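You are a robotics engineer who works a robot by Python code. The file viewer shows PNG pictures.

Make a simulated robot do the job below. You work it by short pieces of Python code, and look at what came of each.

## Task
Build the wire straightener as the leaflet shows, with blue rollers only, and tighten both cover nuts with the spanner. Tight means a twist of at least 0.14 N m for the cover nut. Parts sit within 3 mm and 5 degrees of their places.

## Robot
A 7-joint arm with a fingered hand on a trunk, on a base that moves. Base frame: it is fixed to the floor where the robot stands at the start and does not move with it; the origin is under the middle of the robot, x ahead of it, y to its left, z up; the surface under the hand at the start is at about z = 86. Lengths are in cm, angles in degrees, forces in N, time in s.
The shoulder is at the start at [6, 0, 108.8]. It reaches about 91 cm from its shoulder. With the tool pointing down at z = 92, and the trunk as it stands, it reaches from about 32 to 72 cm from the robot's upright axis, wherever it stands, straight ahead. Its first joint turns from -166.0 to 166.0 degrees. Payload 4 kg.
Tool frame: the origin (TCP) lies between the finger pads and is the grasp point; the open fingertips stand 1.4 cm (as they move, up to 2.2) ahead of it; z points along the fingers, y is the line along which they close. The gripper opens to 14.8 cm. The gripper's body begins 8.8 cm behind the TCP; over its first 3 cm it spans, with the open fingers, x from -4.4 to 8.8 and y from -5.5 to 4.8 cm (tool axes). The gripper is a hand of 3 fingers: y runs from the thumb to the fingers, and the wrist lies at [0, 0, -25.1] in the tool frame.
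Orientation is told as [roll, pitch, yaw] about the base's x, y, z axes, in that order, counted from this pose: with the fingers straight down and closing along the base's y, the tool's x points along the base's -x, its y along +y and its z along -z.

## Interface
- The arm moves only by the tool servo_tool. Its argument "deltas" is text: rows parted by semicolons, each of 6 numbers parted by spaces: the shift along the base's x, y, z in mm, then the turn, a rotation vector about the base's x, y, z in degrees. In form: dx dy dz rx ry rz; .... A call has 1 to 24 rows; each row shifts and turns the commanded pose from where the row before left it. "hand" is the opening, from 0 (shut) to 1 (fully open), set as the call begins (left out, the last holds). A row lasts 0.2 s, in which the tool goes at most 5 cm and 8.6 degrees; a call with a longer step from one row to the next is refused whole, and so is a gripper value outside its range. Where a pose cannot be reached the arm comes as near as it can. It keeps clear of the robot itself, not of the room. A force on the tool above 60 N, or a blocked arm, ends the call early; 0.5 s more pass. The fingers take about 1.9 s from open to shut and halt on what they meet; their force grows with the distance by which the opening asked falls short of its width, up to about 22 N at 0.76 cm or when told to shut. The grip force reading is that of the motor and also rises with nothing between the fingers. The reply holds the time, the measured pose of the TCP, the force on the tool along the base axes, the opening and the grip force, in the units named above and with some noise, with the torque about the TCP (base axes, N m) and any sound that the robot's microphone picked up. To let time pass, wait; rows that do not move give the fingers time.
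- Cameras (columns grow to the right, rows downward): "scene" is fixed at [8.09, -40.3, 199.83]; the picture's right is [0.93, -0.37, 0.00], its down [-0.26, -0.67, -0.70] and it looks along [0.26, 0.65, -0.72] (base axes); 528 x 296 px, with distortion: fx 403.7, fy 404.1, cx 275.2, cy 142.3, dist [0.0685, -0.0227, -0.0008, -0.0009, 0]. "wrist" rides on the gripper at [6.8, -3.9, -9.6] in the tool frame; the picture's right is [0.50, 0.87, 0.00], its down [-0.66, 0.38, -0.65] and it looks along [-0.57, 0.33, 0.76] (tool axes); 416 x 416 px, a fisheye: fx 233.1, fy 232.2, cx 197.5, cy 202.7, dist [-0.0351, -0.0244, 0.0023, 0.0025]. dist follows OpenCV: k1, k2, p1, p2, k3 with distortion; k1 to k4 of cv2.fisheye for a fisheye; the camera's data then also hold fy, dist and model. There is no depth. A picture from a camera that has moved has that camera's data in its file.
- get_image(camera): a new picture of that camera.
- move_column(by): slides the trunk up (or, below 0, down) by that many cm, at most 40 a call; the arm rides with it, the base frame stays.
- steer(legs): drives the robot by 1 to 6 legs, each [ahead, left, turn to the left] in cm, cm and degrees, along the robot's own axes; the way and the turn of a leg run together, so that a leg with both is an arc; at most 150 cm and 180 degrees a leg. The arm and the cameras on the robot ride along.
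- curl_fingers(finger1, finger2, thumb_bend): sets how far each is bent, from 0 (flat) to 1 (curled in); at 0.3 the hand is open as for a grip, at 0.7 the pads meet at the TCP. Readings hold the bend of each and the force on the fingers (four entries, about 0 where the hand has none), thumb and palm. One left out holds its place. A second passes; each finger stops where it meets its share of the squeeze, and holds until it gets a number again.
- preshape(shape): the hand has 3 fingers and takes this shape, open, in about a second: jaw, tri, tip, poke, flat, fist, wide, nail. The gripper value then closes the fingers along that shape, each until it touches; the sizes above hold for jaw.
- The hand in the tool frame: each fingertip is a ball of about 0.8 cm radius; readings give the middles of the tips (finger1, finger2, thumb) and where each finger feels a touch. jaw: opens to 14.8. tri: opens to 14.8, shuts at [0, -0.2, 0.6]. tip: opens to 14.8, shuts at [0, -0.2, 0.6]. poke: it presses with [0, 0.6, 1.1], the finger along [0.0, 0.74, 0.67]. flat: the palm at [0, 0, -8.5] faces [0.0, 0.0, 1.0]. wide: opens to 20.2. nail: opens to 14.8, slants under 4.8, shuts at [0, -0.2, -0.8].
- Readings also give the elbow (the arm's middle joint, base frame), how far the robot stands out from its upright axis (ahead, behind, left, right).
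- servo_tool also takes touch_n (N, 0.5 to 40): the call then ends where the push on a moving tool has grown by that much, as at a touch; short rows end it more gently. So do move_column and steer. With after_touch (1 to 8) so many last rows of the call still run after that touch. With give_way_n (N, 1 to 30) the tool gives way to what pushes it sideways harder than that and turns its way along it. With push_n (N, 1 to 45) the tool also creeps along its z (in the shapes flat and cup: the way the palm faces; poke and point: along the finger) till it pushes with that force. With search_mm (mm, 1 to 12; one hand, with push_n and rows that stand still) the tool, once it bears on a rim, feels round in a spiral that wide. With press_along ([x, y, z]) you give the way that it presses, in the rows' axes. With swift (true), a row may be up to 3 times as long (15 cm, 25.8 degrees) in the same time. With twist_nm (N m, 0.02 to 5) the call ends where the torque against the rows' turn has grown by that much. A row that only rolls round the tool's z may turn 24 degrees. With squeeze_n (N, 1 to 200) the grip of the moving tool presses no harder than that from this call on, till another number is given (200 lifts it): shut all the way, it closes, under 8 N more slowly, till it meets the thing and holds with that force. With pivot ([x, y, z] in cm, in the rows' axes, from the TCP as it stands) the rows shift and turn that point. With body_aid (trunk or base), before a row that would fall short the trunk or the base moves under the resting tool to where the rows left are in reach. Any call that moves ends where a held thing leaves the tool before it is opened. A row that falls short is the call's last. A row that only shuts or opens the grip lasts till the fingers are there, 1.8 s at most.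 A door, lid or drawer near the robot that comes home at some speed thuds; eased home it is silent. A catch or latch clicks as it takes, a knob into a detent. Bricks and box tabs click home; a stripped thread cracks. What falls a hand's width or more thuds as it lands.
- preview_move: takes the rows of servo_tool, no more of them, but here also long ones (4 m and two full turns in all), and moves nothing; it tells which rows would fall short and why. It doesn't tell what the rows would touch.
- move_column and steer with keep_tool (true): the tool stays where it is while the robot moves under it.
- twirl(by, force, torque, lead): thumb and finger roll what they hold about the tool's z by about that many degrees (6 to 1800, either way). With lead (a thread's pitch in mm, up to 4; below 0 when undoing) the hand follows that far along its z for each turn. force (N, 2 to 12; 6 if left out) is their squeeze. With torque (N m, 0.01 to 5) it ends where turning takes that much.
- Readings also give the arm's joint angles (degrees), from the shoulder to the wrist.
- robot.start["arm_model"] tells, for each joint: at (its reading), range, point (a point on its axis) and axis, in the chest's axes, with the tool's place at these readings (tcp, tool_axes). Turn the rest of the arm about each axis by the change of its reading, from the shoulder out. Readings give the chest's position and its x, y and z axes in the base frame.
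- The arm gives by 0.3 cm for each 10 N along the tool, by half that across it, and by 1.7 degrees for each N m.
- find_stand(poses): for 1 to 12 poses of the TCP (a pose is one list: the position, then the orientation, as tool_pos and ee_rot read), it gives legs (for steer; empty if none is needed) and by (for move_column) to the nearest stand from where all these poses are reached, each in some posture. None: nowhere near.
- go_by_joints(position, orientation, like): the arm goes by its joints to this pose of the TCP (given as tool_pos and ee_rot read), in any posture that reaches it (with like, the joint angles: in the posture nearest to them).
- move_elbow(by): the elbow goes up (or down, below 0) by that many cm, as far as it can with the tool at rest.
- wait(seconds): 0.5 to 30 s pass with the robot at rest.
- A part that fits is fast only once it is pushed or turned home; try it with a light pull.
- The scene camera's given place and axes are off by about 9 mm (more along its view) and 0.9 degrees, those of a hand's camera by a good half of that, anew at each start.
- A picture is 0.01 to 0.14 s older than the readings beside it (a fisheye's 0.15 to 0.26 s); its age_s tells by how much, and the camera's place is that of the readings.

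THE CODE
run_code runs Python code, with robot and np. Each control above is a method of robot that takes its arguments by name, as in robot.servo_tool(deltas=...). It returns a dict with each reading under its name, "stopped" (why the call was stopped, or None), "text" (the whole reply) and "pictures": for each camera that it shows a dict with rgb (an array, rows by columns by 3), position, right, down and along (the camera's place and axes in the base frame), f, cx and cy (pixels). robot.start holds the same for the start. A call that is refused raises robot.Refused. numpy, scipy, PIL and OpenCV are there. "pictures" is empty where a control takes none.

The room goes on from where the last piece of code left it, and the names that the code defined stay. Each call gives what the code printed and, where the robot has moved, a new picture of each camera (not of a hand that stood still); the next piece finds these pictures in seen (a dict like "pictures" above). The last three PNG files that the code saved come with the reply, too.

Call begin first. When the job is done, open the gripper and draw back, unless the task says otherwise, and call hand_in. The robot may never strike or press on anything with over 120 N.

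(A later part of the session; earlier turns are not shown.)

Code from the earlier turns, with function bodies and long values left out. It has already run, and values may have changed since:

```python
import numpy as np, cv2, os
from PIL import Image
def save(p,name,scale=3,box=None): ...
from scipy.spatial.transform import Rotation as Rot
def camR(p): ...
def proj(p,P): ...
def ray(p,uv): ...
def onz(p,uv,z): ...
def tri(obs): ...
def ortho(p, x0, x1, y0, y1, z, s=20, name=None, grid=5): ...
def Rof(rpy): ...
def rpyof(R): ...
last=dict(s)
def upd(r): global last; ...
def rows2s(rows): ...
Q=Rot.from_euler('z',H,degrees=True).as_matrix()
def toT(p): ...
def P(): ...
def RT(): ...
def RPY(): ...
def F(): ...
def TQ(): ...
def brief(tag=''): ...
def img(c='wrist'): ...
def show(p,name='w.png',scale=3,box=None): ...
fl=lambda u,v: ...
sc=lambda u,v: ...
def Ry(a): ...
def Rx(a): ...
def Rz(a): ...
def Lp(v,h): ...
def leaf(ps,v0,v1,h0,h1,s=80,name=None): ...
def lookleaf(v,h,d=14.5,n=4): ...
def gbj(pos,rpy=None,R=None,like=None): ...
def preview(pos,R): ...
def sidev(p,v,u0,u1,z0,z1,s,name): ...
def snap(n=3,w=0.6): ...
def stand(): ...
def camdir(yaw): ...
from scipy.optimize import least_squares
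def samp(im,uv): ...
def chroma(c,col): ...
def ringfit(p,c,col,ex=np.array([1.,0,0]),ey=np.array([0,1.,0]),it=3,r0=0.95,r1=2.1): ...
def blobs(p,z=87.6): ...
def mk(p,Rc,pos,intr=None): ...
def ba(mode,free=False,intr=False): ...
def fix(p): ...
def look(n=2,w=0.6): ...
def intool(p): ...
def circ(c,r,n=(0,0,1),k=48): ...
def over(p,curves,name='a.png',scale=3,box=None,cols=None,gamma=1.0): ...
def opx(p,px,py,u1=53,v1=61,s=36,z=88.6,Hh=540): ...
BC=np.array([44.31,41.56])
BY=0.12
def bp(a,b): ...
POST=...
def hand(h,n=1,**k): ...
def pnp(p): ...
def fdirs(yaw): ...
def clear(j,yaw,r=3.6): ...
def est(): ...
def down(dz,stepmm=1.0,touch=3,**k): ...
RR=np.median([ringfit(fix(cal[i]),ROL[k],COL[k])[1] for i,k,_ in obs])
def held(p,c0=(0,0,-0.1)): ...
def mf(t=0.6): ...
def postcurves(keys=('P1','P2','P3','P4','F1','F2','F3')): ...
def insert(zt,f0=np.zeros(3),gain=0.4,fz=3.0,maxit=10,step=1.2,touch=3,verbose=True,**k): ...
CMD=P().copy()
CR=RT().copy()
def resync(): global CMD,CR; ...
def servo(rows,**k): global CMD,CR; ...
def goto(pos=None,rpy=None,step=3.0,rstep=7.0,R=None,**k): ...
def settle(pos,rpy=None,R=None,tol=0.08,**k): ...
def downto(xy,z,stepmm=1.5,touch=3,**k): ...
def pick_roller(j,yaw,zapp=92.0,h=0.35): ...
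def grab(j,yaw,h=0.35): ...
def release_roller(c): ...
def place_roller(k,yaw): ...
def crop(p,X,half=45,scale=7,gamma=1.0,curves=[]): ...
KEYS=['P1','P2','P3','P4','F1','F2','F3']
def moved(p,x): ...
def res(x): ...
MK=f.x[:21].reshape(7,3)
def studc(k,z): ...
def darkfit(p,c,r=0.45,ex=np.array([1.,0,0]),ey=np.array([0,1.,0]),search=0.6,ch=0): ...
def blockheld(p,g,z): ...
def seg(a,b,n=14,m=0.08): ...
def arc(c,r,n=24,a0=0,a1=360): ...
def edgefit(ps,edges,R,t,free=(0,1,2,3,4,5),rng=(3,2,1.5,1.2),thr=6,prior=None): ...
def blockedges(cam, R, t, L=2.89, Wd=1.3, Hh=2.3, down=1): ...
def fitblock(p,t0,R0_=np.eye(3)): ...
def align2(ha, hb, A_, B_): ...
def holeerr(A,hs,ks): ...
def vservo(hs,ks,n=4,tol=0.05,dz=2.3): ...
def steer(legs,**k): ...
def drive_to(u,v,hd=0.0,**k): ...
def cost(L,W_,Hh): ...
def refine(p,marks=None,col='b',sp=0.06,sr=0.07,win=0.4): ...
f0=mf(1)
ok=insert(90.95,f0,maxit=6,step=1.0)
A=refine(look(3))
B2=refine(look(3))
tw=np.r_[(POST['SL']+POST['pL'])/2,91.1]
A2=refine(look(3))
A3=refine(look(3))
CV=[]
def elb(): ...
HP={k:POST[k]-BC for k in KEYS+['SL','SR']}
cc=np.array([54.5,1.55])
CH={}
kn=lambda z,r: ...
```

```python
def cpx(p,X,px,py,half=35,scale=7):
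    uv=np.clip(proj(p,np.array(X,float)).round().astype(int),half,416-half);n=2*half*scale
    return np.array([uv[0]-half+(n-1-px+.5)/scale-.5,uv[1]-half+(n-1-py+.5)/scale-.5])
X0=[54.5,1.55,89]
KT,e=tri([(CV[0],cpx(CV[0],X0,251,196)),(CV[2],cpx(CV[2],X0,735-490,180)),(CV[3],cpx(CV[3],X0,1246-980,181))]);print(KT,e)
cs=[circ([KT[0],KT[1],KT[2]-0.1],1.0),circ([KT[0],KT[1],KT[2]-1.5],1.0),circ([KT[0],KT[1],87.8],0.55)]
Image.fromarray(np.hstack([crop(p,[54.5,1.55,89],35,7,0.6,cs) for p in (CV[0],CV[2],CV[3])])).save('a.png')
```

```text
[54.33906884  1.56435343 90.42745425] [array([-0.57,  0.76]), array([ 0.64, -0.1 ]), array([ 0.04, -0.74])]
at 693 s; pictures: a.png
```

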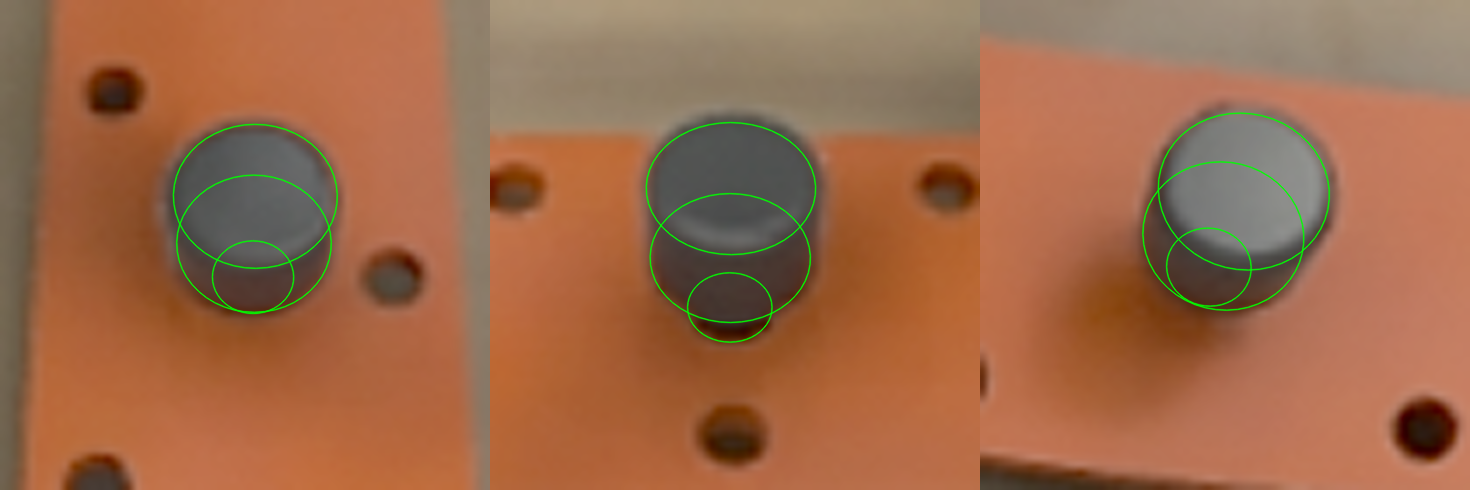

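```python
CM={k:np.r_[Rz(-BY)[:2,:2]@(POST[k]-BC),0] for k in KEYS}
CM['SL']=np.array([1.9,13.5,0]);CM['SR']=np.array([-1.9,-13.5,0])
def fitcover(q,R,t,free=(0,1,2,3,4,5),search=0.5,verbose=True):
    ob=[]
    for k,m in CM.items():
        X=R@m+t;uv=proj(q,X)
        if uv.min()<10 or uv.max()>405: continue
        f=darkfit(q,X,0.43,R[:,0],R[:,1],search=search)
        if f[2]<0.03 and f[3]>0.4 and abs(f[1]-0.43)<0.06: ob.append((k,proj(q,f[0])))
    free=list(free)
    def pose(y):
        x=np.zeros(6);x[free]=y;return Rot.from_rotvec(x[3:],degrees=True).as_matrix()@R,t+x[:3]
    f=least_squares(lambda y:np.concatenate([proj(q,pose(y)[0]@CM[k]+pose(y)[1])-uv for k,uv in ob]),np.zeros(len(free)),loss='soft_l1',f_scale=0.3)
    if verbose: print(' holes',[k for k,_ in ob],'rms',np.sqrt(np.mean(f.fun**2)).round(3))
    return pose(f.x)
goto([54.4,1.57,96],[0,0,-30],hand=0.26);goto([54.4,1.57,93.2],step=1.5);A=look(2)
Rw,tw=fitcover(A,np.eye(3),np.array([54.38,1.57,87.8]),free=(0,1,5));print(tw,Rot.from_matrix(Rw).as_rotvec(degrees=True),A['P'])
if np.linalg.norm(tw[:2]-[54.38,1.57])<0.3:
    downto(tw,90.15,2.5,2.5);brief();hand(0,3,squeeze_n=18);upd(robot.wait(seconds=1));print(last['finger forces'],last['fingertips'],last['touch']);A=look(2)
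    Rh,th=fitcover(intool(A),A['R'].T@Rw,A['R'].T@(tw-A['P']));print(th,Rot.from_matrix(A['R']@Rh).as_rotvec(degrees=True))
    servo([[0,0,2,0,0,0]]*5);B=look(2,1.0);print(mf(),TQ(),last['finger forces']);Rh,th=fitcover(intool(B),Rh,th);print(th,Rot.from_matrix(B['R']@Rh).as_rotvec(degrees=True))
    over(intool(B),[circ(Rh@m+th,0.43,Rh[:,2]) for m in CM.values()],'a.png',4,(0,60,416,300))
```

```text
holes ['F1', 'F2', 'F3', 'SL', 'SR'] rms 0.192
[54.3891631   1.56454063 87.8       ] [0.         0.         0.12147367] [54.36228232  1.4674307  93.19087817]
 t 702.8 P [54.47  1.6  90.12] rpy [  0.   -0.3 -30.2] F [-0.1 -0.5 -0.6] T [ 0.03  0.01 -0.03] gap 3.75 gf 0.0 stop None
[12.1, 11.1, 0.0, 0.0, 10.8, 0.1] [[1.47, 0.81, 0.56], [-1.38, 0.71, 0.58], [0.02, -1.66, 0.5]] [[1.02, 0.53, 0.6], [-0.96, 0.5, 0.64], [-0.05, -1.09, 0.48]]
 holes ['F1', 'F2', 'F3', 'SL', 'SR'] rms 0.108
[ 0.09359761 -0.02529351  2.21498079] [ 0.04812247 -0.1949771   0.13943513]
[-0.1060642  -0.35461301 -7.95      ] [ 0.01587609 -0.01574642 -0.01      ] [15.7, 14.1, 0.1, 0.0, 14.7, 0.0]
 holes ['F1', 'F3', 'SL', 'SR'] rms 0.028
[ 0.08925973 -0.0345896   2.23042079] [-0.42466251 -0.93836946  1.19113383]
at 709 s; pictures: scene, wrist, a.png
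```

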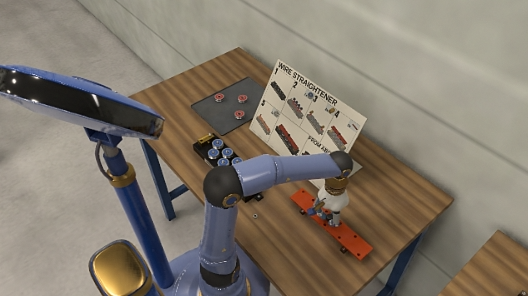

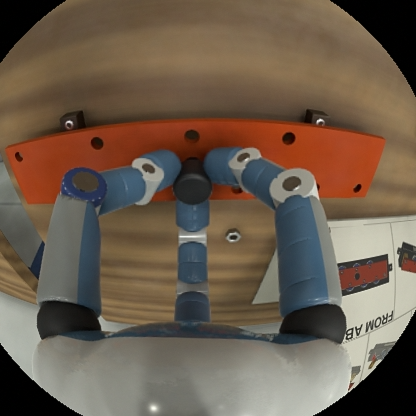

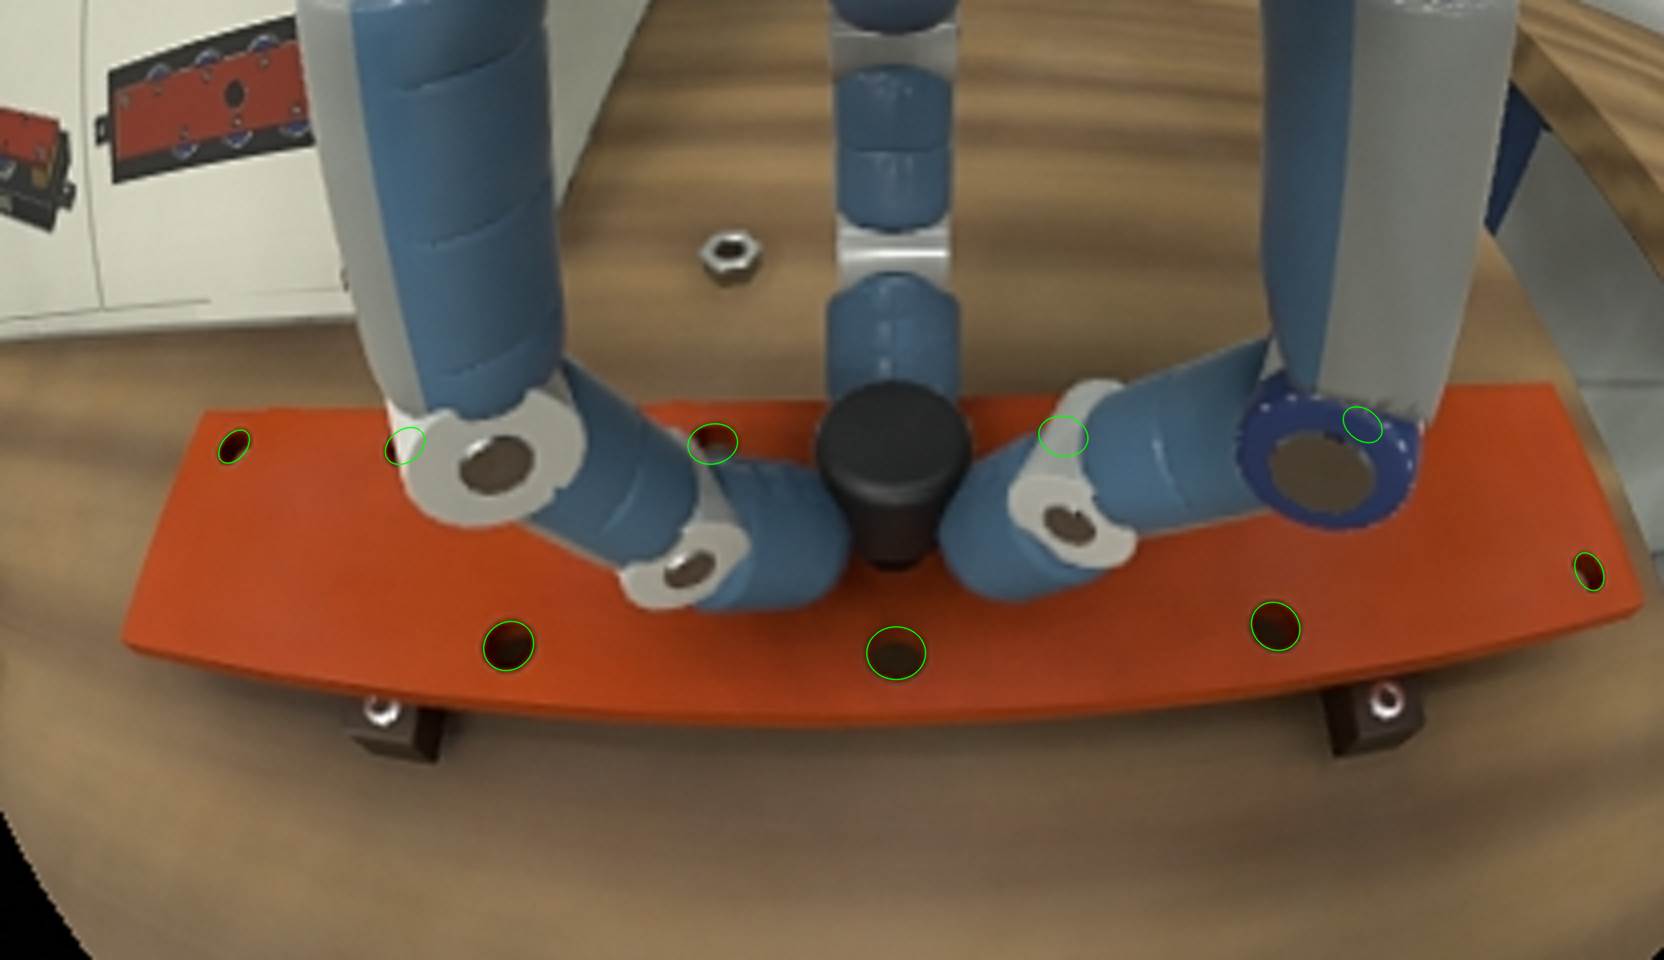

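```python
def cover_state(n=2,w=1.0):
    global Rh,th
    A=look(n,w);Rh,th=fitcover(intool(A),Rh,th);Rw=A['R']@Rh;tw=A['P']+A['R']@th
    print(' cover',tw.round(2),Rot.from_matrix(Rw).as_rotvec(degrees=True).round(2),'in hand',th.round(2),'F',np.round(Q.T@np.array(last['mean force']),1),last['finger forces'],elb());return A,Rw,tw
def smooth(pos,R=None,vmax=1.2):
    d=np.array(pos,float)-CMD;R=CR if R is None else R;rv=Rot.from_matrix(R@CR.T).as_rotvec(degrees=True)
    n=int(np.clip(np.ceil(max(np.linalg.norm(d)/vmax,np.linalg.norm(rv)/3)*1.57),4,24));s_=np.diff((1-np.cos(np.linspace(0,np.pi,n+1)))/2)
    return servo([list(d*10*a)+list(rv*a) for a in s_])
smooth([53,1.6,98]);cover_state();smooth([46,20,98]);cover_state();smooth([44.3,41.56,98]);A,Rw,tw=cover_state()
q=refine(A);print(q.get('nm'),q.get('dx'))
over(A,[circ(Rw@m+tw,0.43,Rw[:,2]) for m in CM.values()]+[circ(m,RR) for m in MK],'a.png',4,(0,40,416,280));
```

```text
holes ['F1', 'F3', 'SL'] rms 0.0
 cover [52.86  1.66 95.75] [-0.11 -1.06  1.5 ] in hand [ 0.09 -0.    2.27] F [ 0.   0.3 -7.7] [16.2, 14.4, 0.0, 0.0, 14.7, 0.0] [ 21.1   8.9 124.5]
 holes ['F1', 'F3', 'SL', 'SR'] rms 0.017
 cover [45.83 19.93 95.78] [-0.28 -0.71  1.13] in hand [ 0.09 -0.01  2.3 ] F [ 0.1 -0.1 -7.7] [16.3, 14.3, 0.0, 0.0, 14.4, 0.1] [ 15.9   7.3 124.2]
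 holes ['SL'] rms 0.0
 cover [44.24 41.51 95.76] [-0.41 -0.77  1.07] in hand [ 0.12 -0.01  2.3 ] F [-0.1  0.  -7.7] [16.3, 14.3, 0.0, 0.1, 14.2, 0.0] [ 24.1  16.  123.5]
None None
at 726 s; pictures: scene, wrist, a.png
```

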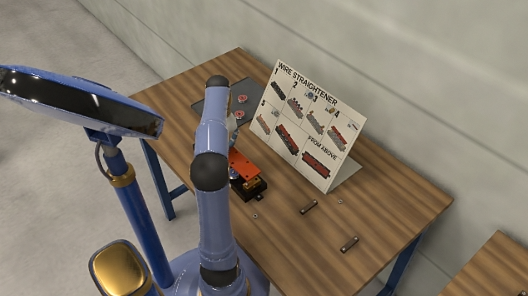

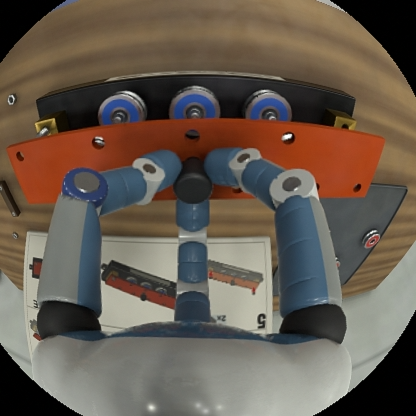

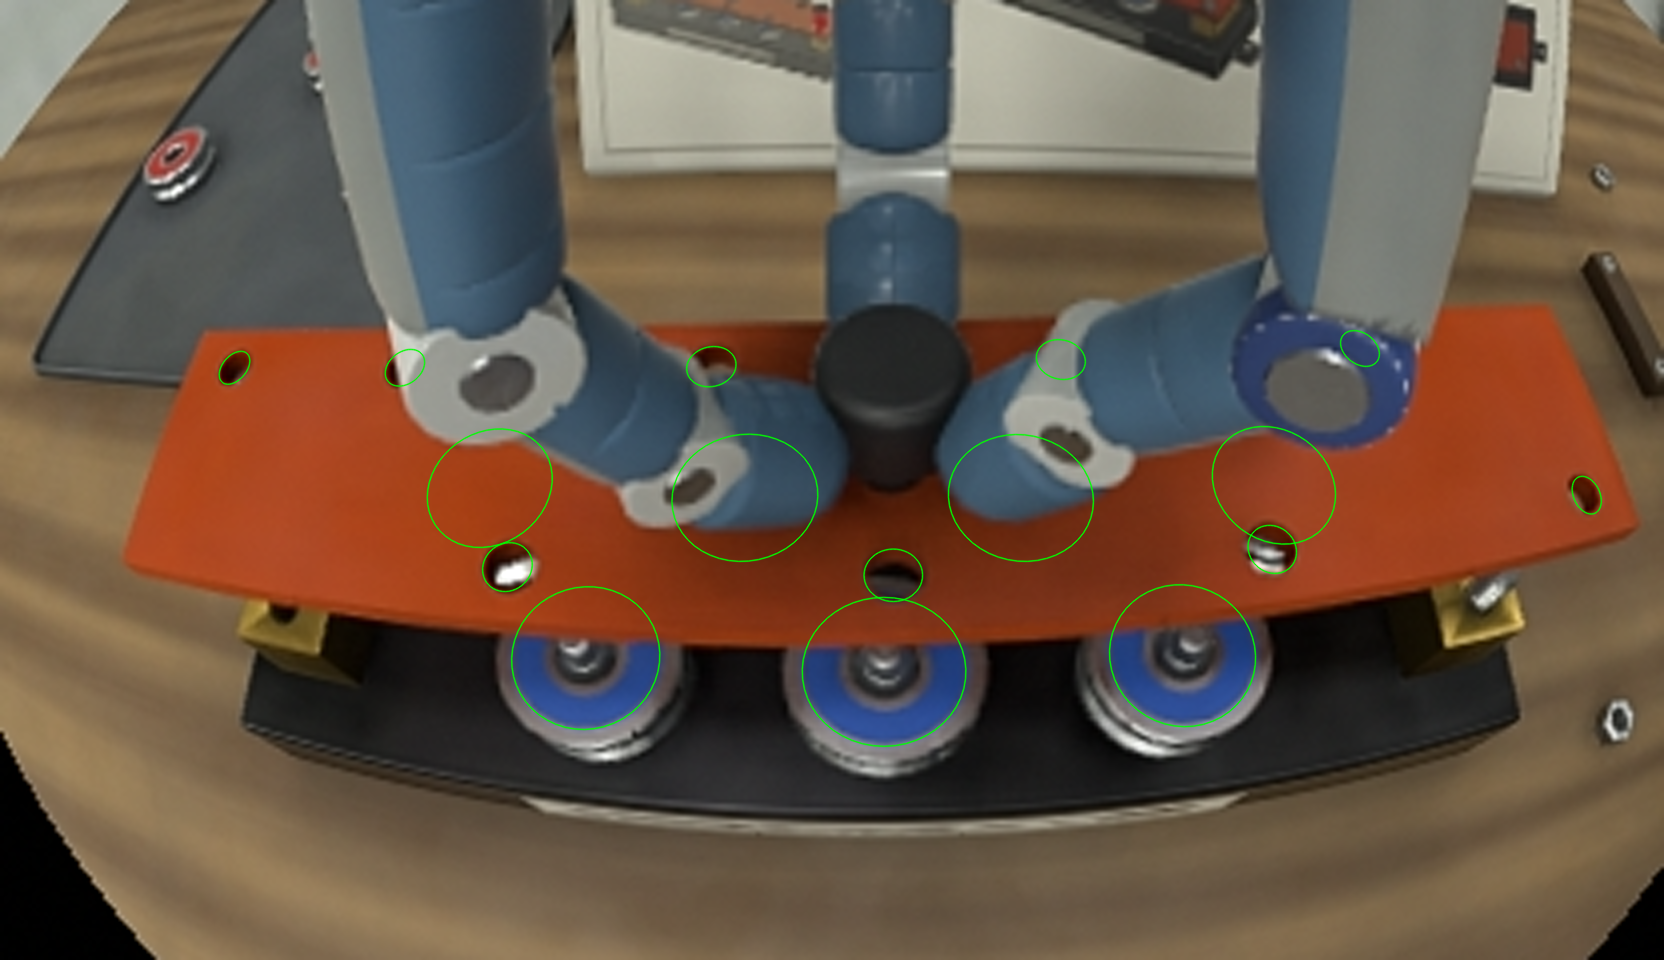

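```python
def orange(q):
    q=dict(q);im=q['rgb'].astype(float);q['rgb']=np.repeat(np.clip(im[...,0]-im[...,1],0,255)[...,None]*1.5,3,2).clip(0,255).astype(np.uint8);return q
print(fitcover(orange(intool(B)),Rh,th))
def cover_state(n=2,w=1.0):
    global Rh,th
    A=look(n,w);Rh,th=fitcover(orange(intool(A)),Rh,th);Rw=A['R']@Rh;tw=A['P']+A['R']@th
    e=[((Rw@(CM[k]+[0,0,-0.6])+tw)-np.r_[POST[k],92.65]).round(2) for k in ('SL','SR')]
    print(' cover',tw.round(2),Rot.from_matrix(Rw).as_rotvec(degrees=True).round(2),'in hand',th.round(2),'F',np.round(Q.T@np.array(last['mean force']),1),'T',TQ().round(2),'err',e);return A,Rw,tw
A,Rw,tw=cover_state()
d=POST['SL']-POST['SR'];CYAW=np.degrees(np.arctan2(d[1],d[0])-np.arctan2(27,3.8));CC=(POST['SL']+POST['SR'])/2;print(CYAW,CC)
def cover_to(ztop,gain=1.0):
    dR=Rot.from_rotvec(gain*Rot.from_matrix(Rz(CYAW)@Rw.T).as_rotvec()).as_matrix()
    newP=np.r_[CC,ztop]-dR@(tw-A['P']);dp=newP-A['P'];dp[:2]*=gain
    smooth(CMD+dp,dR@CR,0.6)
cover_to(93.9);A,Rw,tw=cover_state();cover_to(93.6,0.8);A,Rw,tw=cover_state()
over(A,[circ(Rw@m+tw,0.43,Rw[:,2]) for m in CM.values()]+[circ(m,RR) for m in MK[4:]],'a.png',4,(0,40,416,280));
```

```text
holes ['F1', 'F2', 'F3', 'SL', 'SR'] rms 0.424
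(array([[-0.85348016,  0.5210723 ,  0.00743397],
       [ 0.52108908,  0.85350221,  0.0003812 ],
       [-0.00614628,  0.00419911, -0.99997229]]), array([ 0.09992554, -0.03587436,  2.25634783]))
 holes ['F1', 'F3', 'SL', 'SR'] rms 0.134
 cover [44.27 41.49 95.69] [-0.23 -0.8   1.25] in hand [ 0.08 -0.    2.36] F [-0.1  0.2 -8. ] T [ 0.01 -0.   -0.01] err [array([-0.34, -0.06,  2.41]), array([ 0.21, -0.09,  2.47])]
0.09482989046413562 [44.35 41.56]
 holes ['F1', 'F3', 'SL', 'SR'] rms 0.034
 cover [44.28 41.67 93.82] [-0.08  0.43  0.29] in hand [ 0.07 -0.01  2.37] F [-0.3 -0.  -7.9] T [0.01 0.01 0.  ] err [array([-0.12,  0.1 ,  0.53]), array([-0.02,  0.12,  0.6 ])]
 holes ['F1', 'F3', 'SL', 'SR'] rms 0.023
 cover [44.19 41.61 93.59] [0.14 0.53 0.29] in hand [ 0.07 -0.01  2.37] F [-0.  -0.1 -7.7] T [-0.03  0.04 -0.05] err [array([-0.21,  0.04,  0.35]), array([-0.11,  0.06,  0.32])]
at 731 s; pictures: scene, wrist, a.png
```

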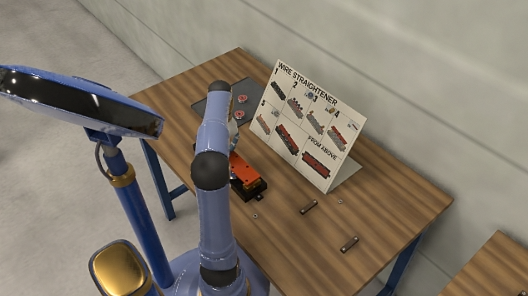

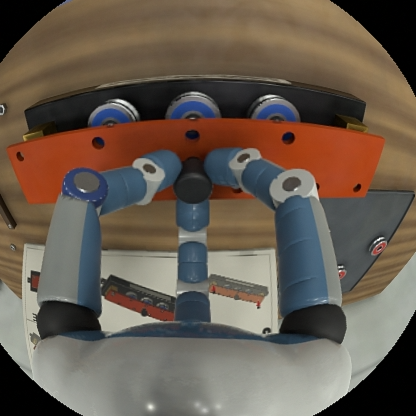

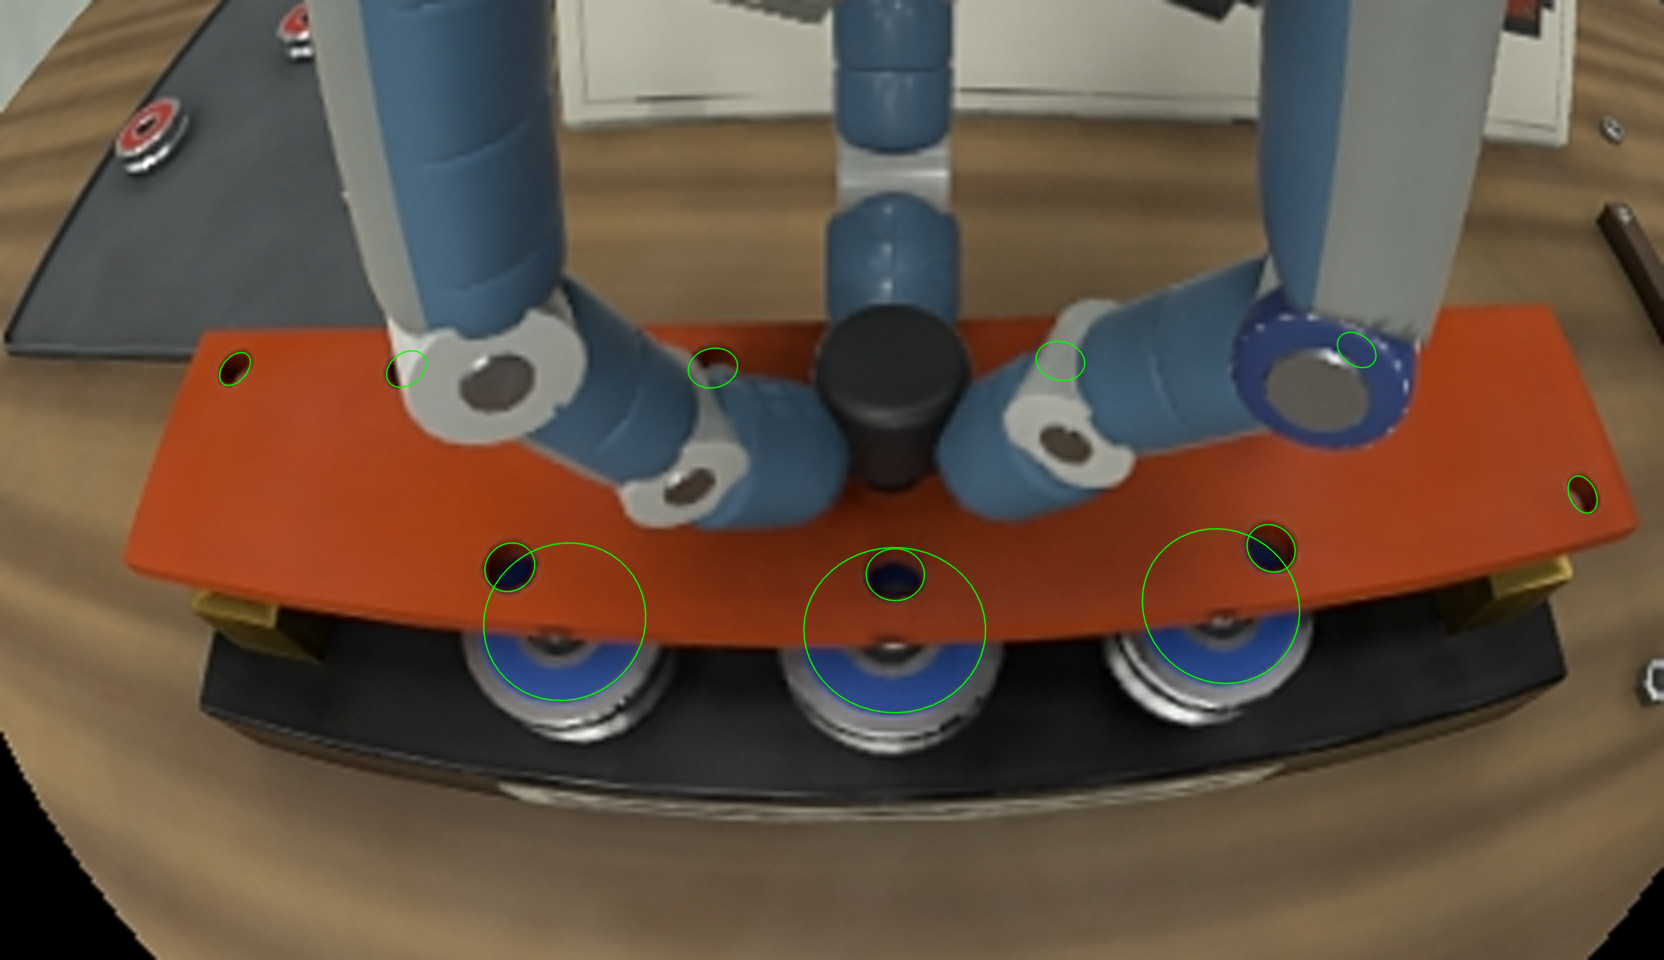

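```python
def arcref(p,idx=(4,5,6),a0=125,a1=235):
    E=[arc(MK[j],RR,30,a0,a1) for j in idx]
    R,t,e,n=edgefit(p,E,np.eye(3),np.zeros(3),free=(0,1),rng=(3,2,1.2),thr=15)
    return -t,e,n
def cover_state(n=2,w=0.8):
    global Rh,th
    A=look(n,w);Rh,th=fitcover(intool(A),Rh,th);dx,e_,n_=arcref(A);Rw=A['R']@Rh;tw=A['P']+A['R']@th
    e=[((Rw@(CM[k]+[0,0,-0.6])+tw)-np.r_[POST[k],92.65]).round(2) for k in ('SL','SR')]
    print(' cover',tw.round(2),Rot.from_matrix(Rw).as_rotvec(degrees=True).round(2),'in hand',th.round(2),'F',np.round(Q.T@np.array(last['mean force']),1),'T',TQ().round(2),'err',e,'arc dx',dx.round(2),round(e_,2),n_);return A,Rw,tw
A,Rw,tw=cover_state();cover_to(93.55,0.8);A,Rw,tw=cover_state()
```

```text
holes ['F1', 'F3', 'SL'] rms 0.0
 cover [44.2  41.62 93.63] [-0.09 -0.48  0.24] in hand [0.07 0.   2.33] F [ 0.1  0.1 -7.7] T [ 0.01  0.02 -0.02] err [array([-0.18,  0.05,  0.37]), array([-0.11,  0.07,  0.39])] arc dx [ 0.05 -0.06 -0.  ] 0.13 90
 holes ['F1', 'F3', 'SL'] rms 0.0
 cover [44.37 41.54 93.53] [-0.08 -0.43  0.24] in hand [0.07 0.   2.33] F [ 0.1  0.2 -7.6] T [0.02 0.02 0.  ] err [array([-0.02, -0.03,  0.27]), array([ 0.06, -0.01,  0.28])] arc dx [ 0.01 -0.05 -0.  ] 0.15 90
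at 733 s; pictures: scene, wrist
```

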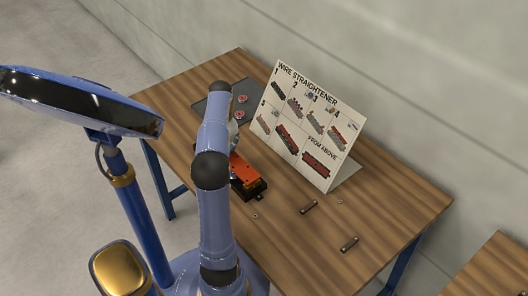

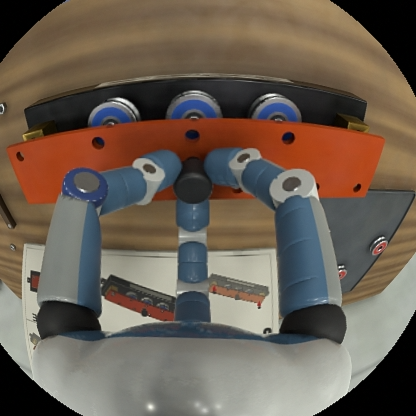

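```python
f0=mf();servo([[0,0.3,0,0,0,-0.1]]);r=down(0.75,0.7,2.5);brief();A,Rw,tw=cover_state()
over(A,[circ(Rw@m+tw,0.43,Rw[:,2]) for m in CM.values()]+studc('SL',92.65)+studc('SR',92.65),'a.png',4,(0,40,416,280));
```

```text
t 737.4 P [44.61 41.58 95.18] rpy [ -0.3   0.6 -31.8] F [-1.5 -0.4 -8.3] T [-0.    0.03  0.01] gap 1.73 gf 17.5 stop None
 holes ['F1', 'F3', 'SR'] rms 0.0
 cover [44.17 41.58 91.83] [ 0.1  30.96  0.2 ] in hand [ 0.32 -0.15  3.34] F [-0.9 -0.2 -7.7] T [-0.02  0.02  0.  ] err [array([-0.78,  0.01, -2.28]), array([-0.2 ,  0.03, -0.39])] arc dx [-0.02 -0.01 -0.  ] 0.08 90
at 738 s; pictures: scene, wrist, a.png
```

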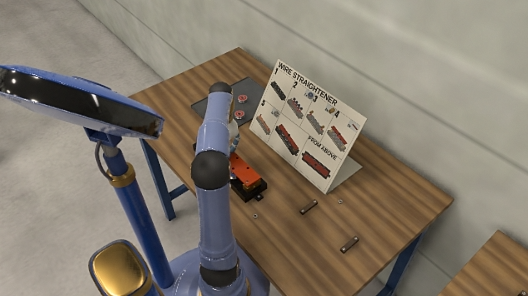

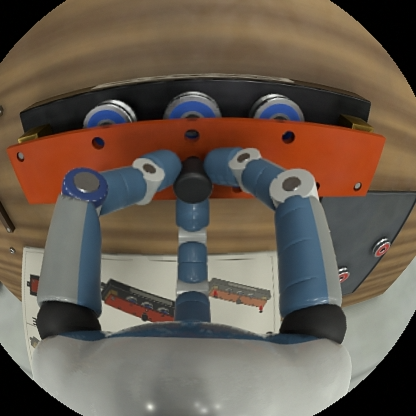

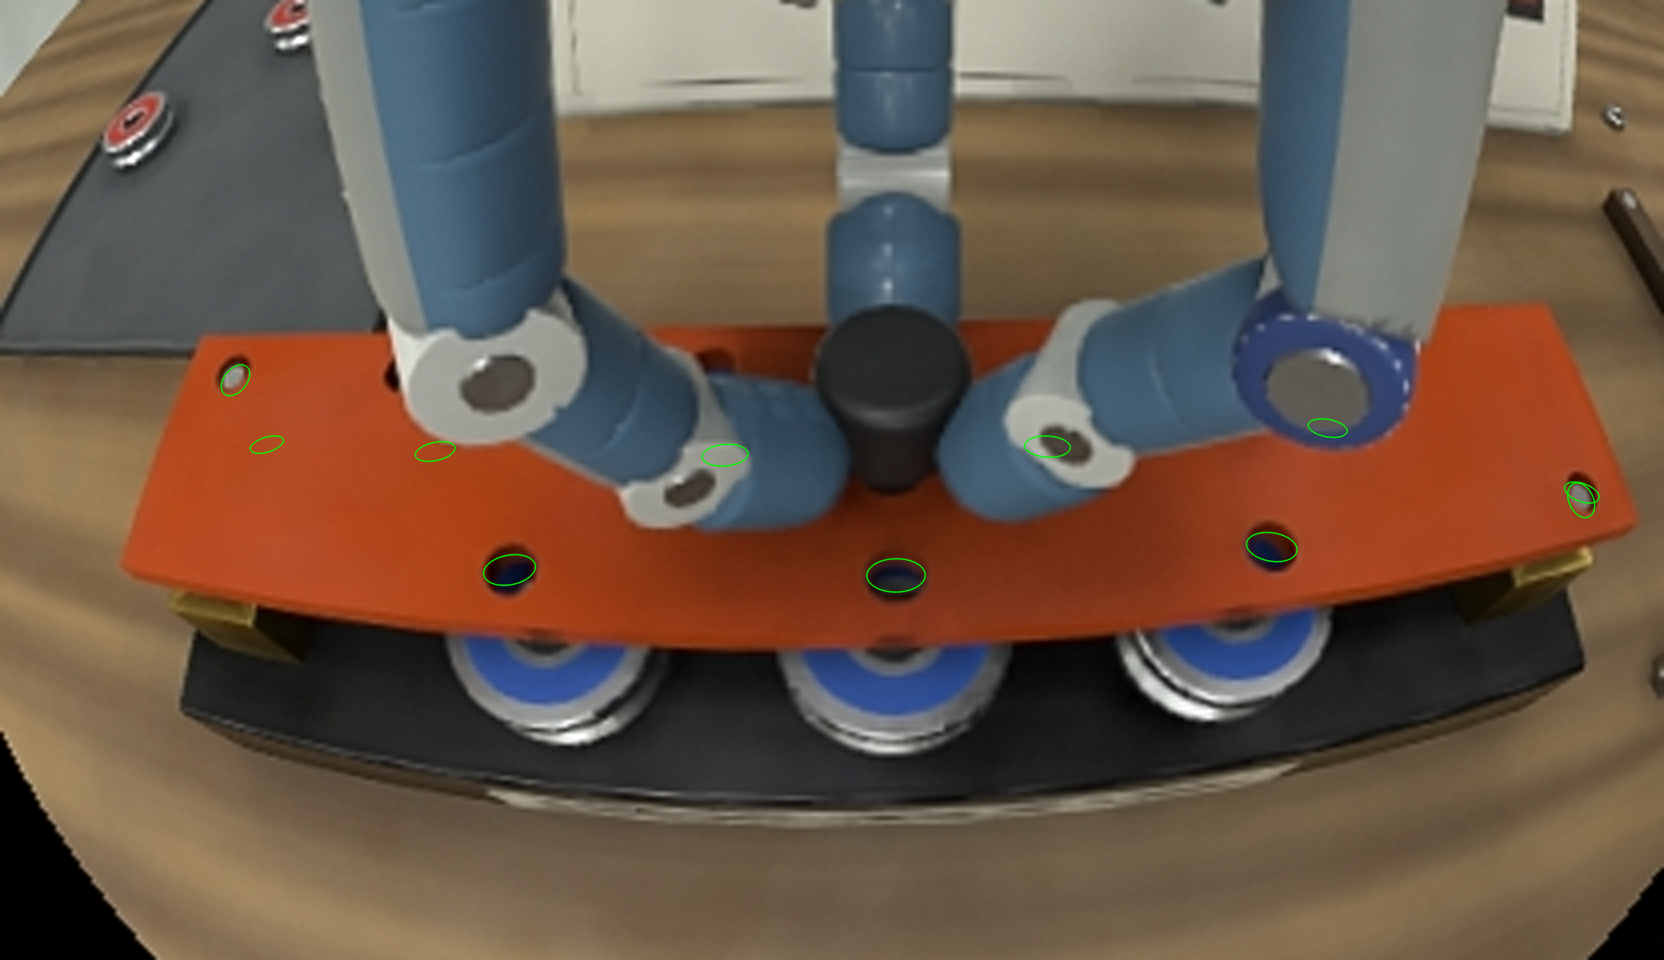

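```python
servo([[-0.5,0,0,0,0,0]]);ok=insert(94.08,f0,maxit=5,step=0.8,fz=5);brief();print(ok,mf()-f0);A=look(3)
over(A,[circ([*POST[k],91.75],0.43) for k in CM]+studc('SL',92.65)+studc('SR',92.65),'a.png',4,(0,40,416,280));
```

```text
z [44.56 41.54 95.21] f [0.  0.2 0.2] T [0.01 0.01 0.01]
  z [44.37 41.53 94.24] f [-0.2  0.2  0.2] T [-0.01 -0.03  0.  ]
  z [44.36 41.54 94.25] f [-0.2  0.4  0.2] T [ 0.01  0.02 -0.01]
  z [44.36 41.55 94.25] f [-0.3 -0.   0.4] T [-0.01 -0.01 -0.02]
  z [44.35 41.55 94.25] f [-0.   0.2  0.1] T [-0.02  0.02  0.02]
 t 750.3 P [44.32 41.54 94.25] rpy [ -0.3   0.5 -31.8] F [-1.1  0.1 -7.5] T [-0.02 -0.02  0.  ] gap 1.72 gf 18.5 stop stopped in row 3: the force on the tool changed by as much as was asked; the commanded pose now lies on the row's line, as far along as the tool got
False [0.17646363 0.15251422 0.16      ]
at 751 s; pictures: scene, wrist, a.png
```

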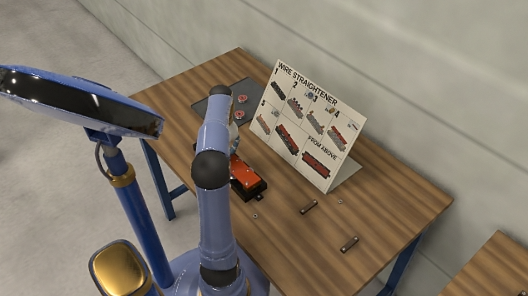

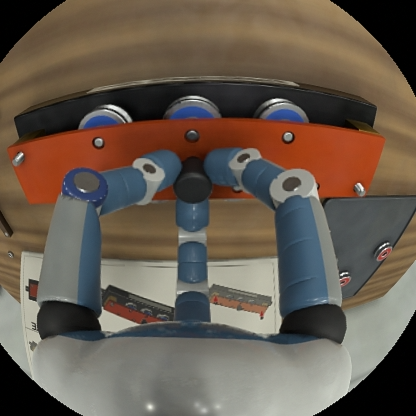

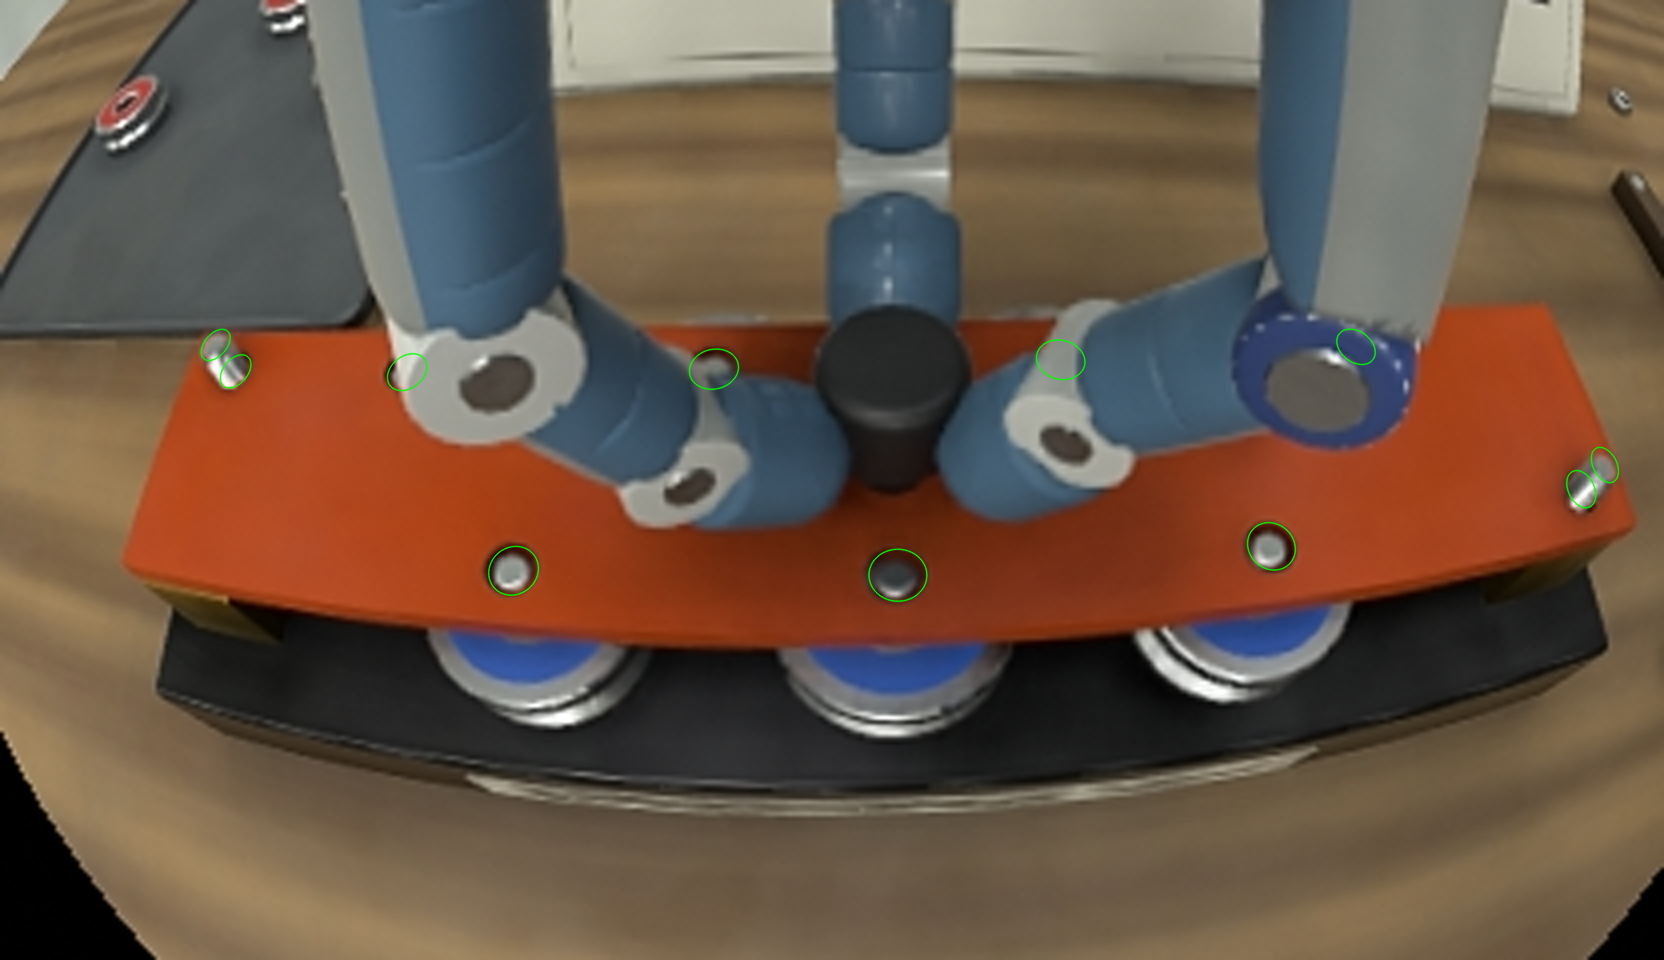

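```python
for i in range(4):
    servo([[0,0,-0.5,0,0,0]]*2);f=mf();print(P().round(2),f.round(1))
    if f[2]>-1: break
hand(0.26,2);brief();servo([[0,0,8,0,0,0]]*4,touch_n=4);goto([45,41.5,101],[0,0,-30],hand=1.0);A=look(3)
goto([44,50,98],[0,0,-30]);AL=look(3);goto([44,33,98],[0,0,-30]);AR=look(3);goto([42,33,98],[0,0,-200]);AR2=look(3);goto([42,50,98],[0,0,-200]);AL2=look(3);print(elb())
def coveredges(L=15.0,W=2.9): return [seg([W,-L,0],[W,L,0],60,0.01),seg([-W,-L,0],[-W,L,0],60,0.01),seg([-W,L,0],[W,L,0],16),seg([-W,-L,0],[W,-L,0],16)]
def holepos(ps,k,z=91.75):
    o=[]
    for p in ps:
        q=orange(p);X=np.r_[POST[k],z];uv=proj(p,X)
        if uv.min()<10 or uv.max()>405: continue
        f=darkfit(q,X,0.43,search=0.3)
        if f[2]<0.03 and f[3]>0.4:o.append((p,proj(p,f[0])))
    return tri(o)[0].round(2) if len(o)>1 else None
for k in KEYS: print(k,holepos([A,AL,AR,AR2,AL2],k))
show(A,'a.png',4,(0,0,416,260));Image.fromarray(np.vstack([np.hstack([crop(p,[*POST['SL'],92],30,8,0.8) for p in (AL,AL2)]),np.hstack([crop(p,[*POST['SR'],92],30,8,0.8) for p in (AR,AR2)])])).save('b.png')
```

```text
[44.49 41.51 94.27] [ 0.3  0.4 -5.4]
[44.5  41.49 94.25] [ 0.3 -0.4 -2.4]
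[44.5  41.49 94.23] [ 0.3 -0.8  0.5]
 t 758.1 P [44.47 41.48 94.25] rpy [ -0.2   0.5 -31.8] F [-0.  -0.1  0.3] T [-0.01  0.    0.01] gap 3.99 gf 0.0 stop None
[ 26.8  21.1 121.9]
P1 [46.25 50.57 91.84]
P2 [46.28 44.57 91.84]
P3 [46.33 38.61 91.76]
P4 [46.33 32.59 91.87]
F1 [42.35 47.55 91.85]
F2 [42.38 41.58 91.85]
F3 [42.45 35.62 91.64]
at 775 s; pictures: scene, wrist, a.png, b.png
```

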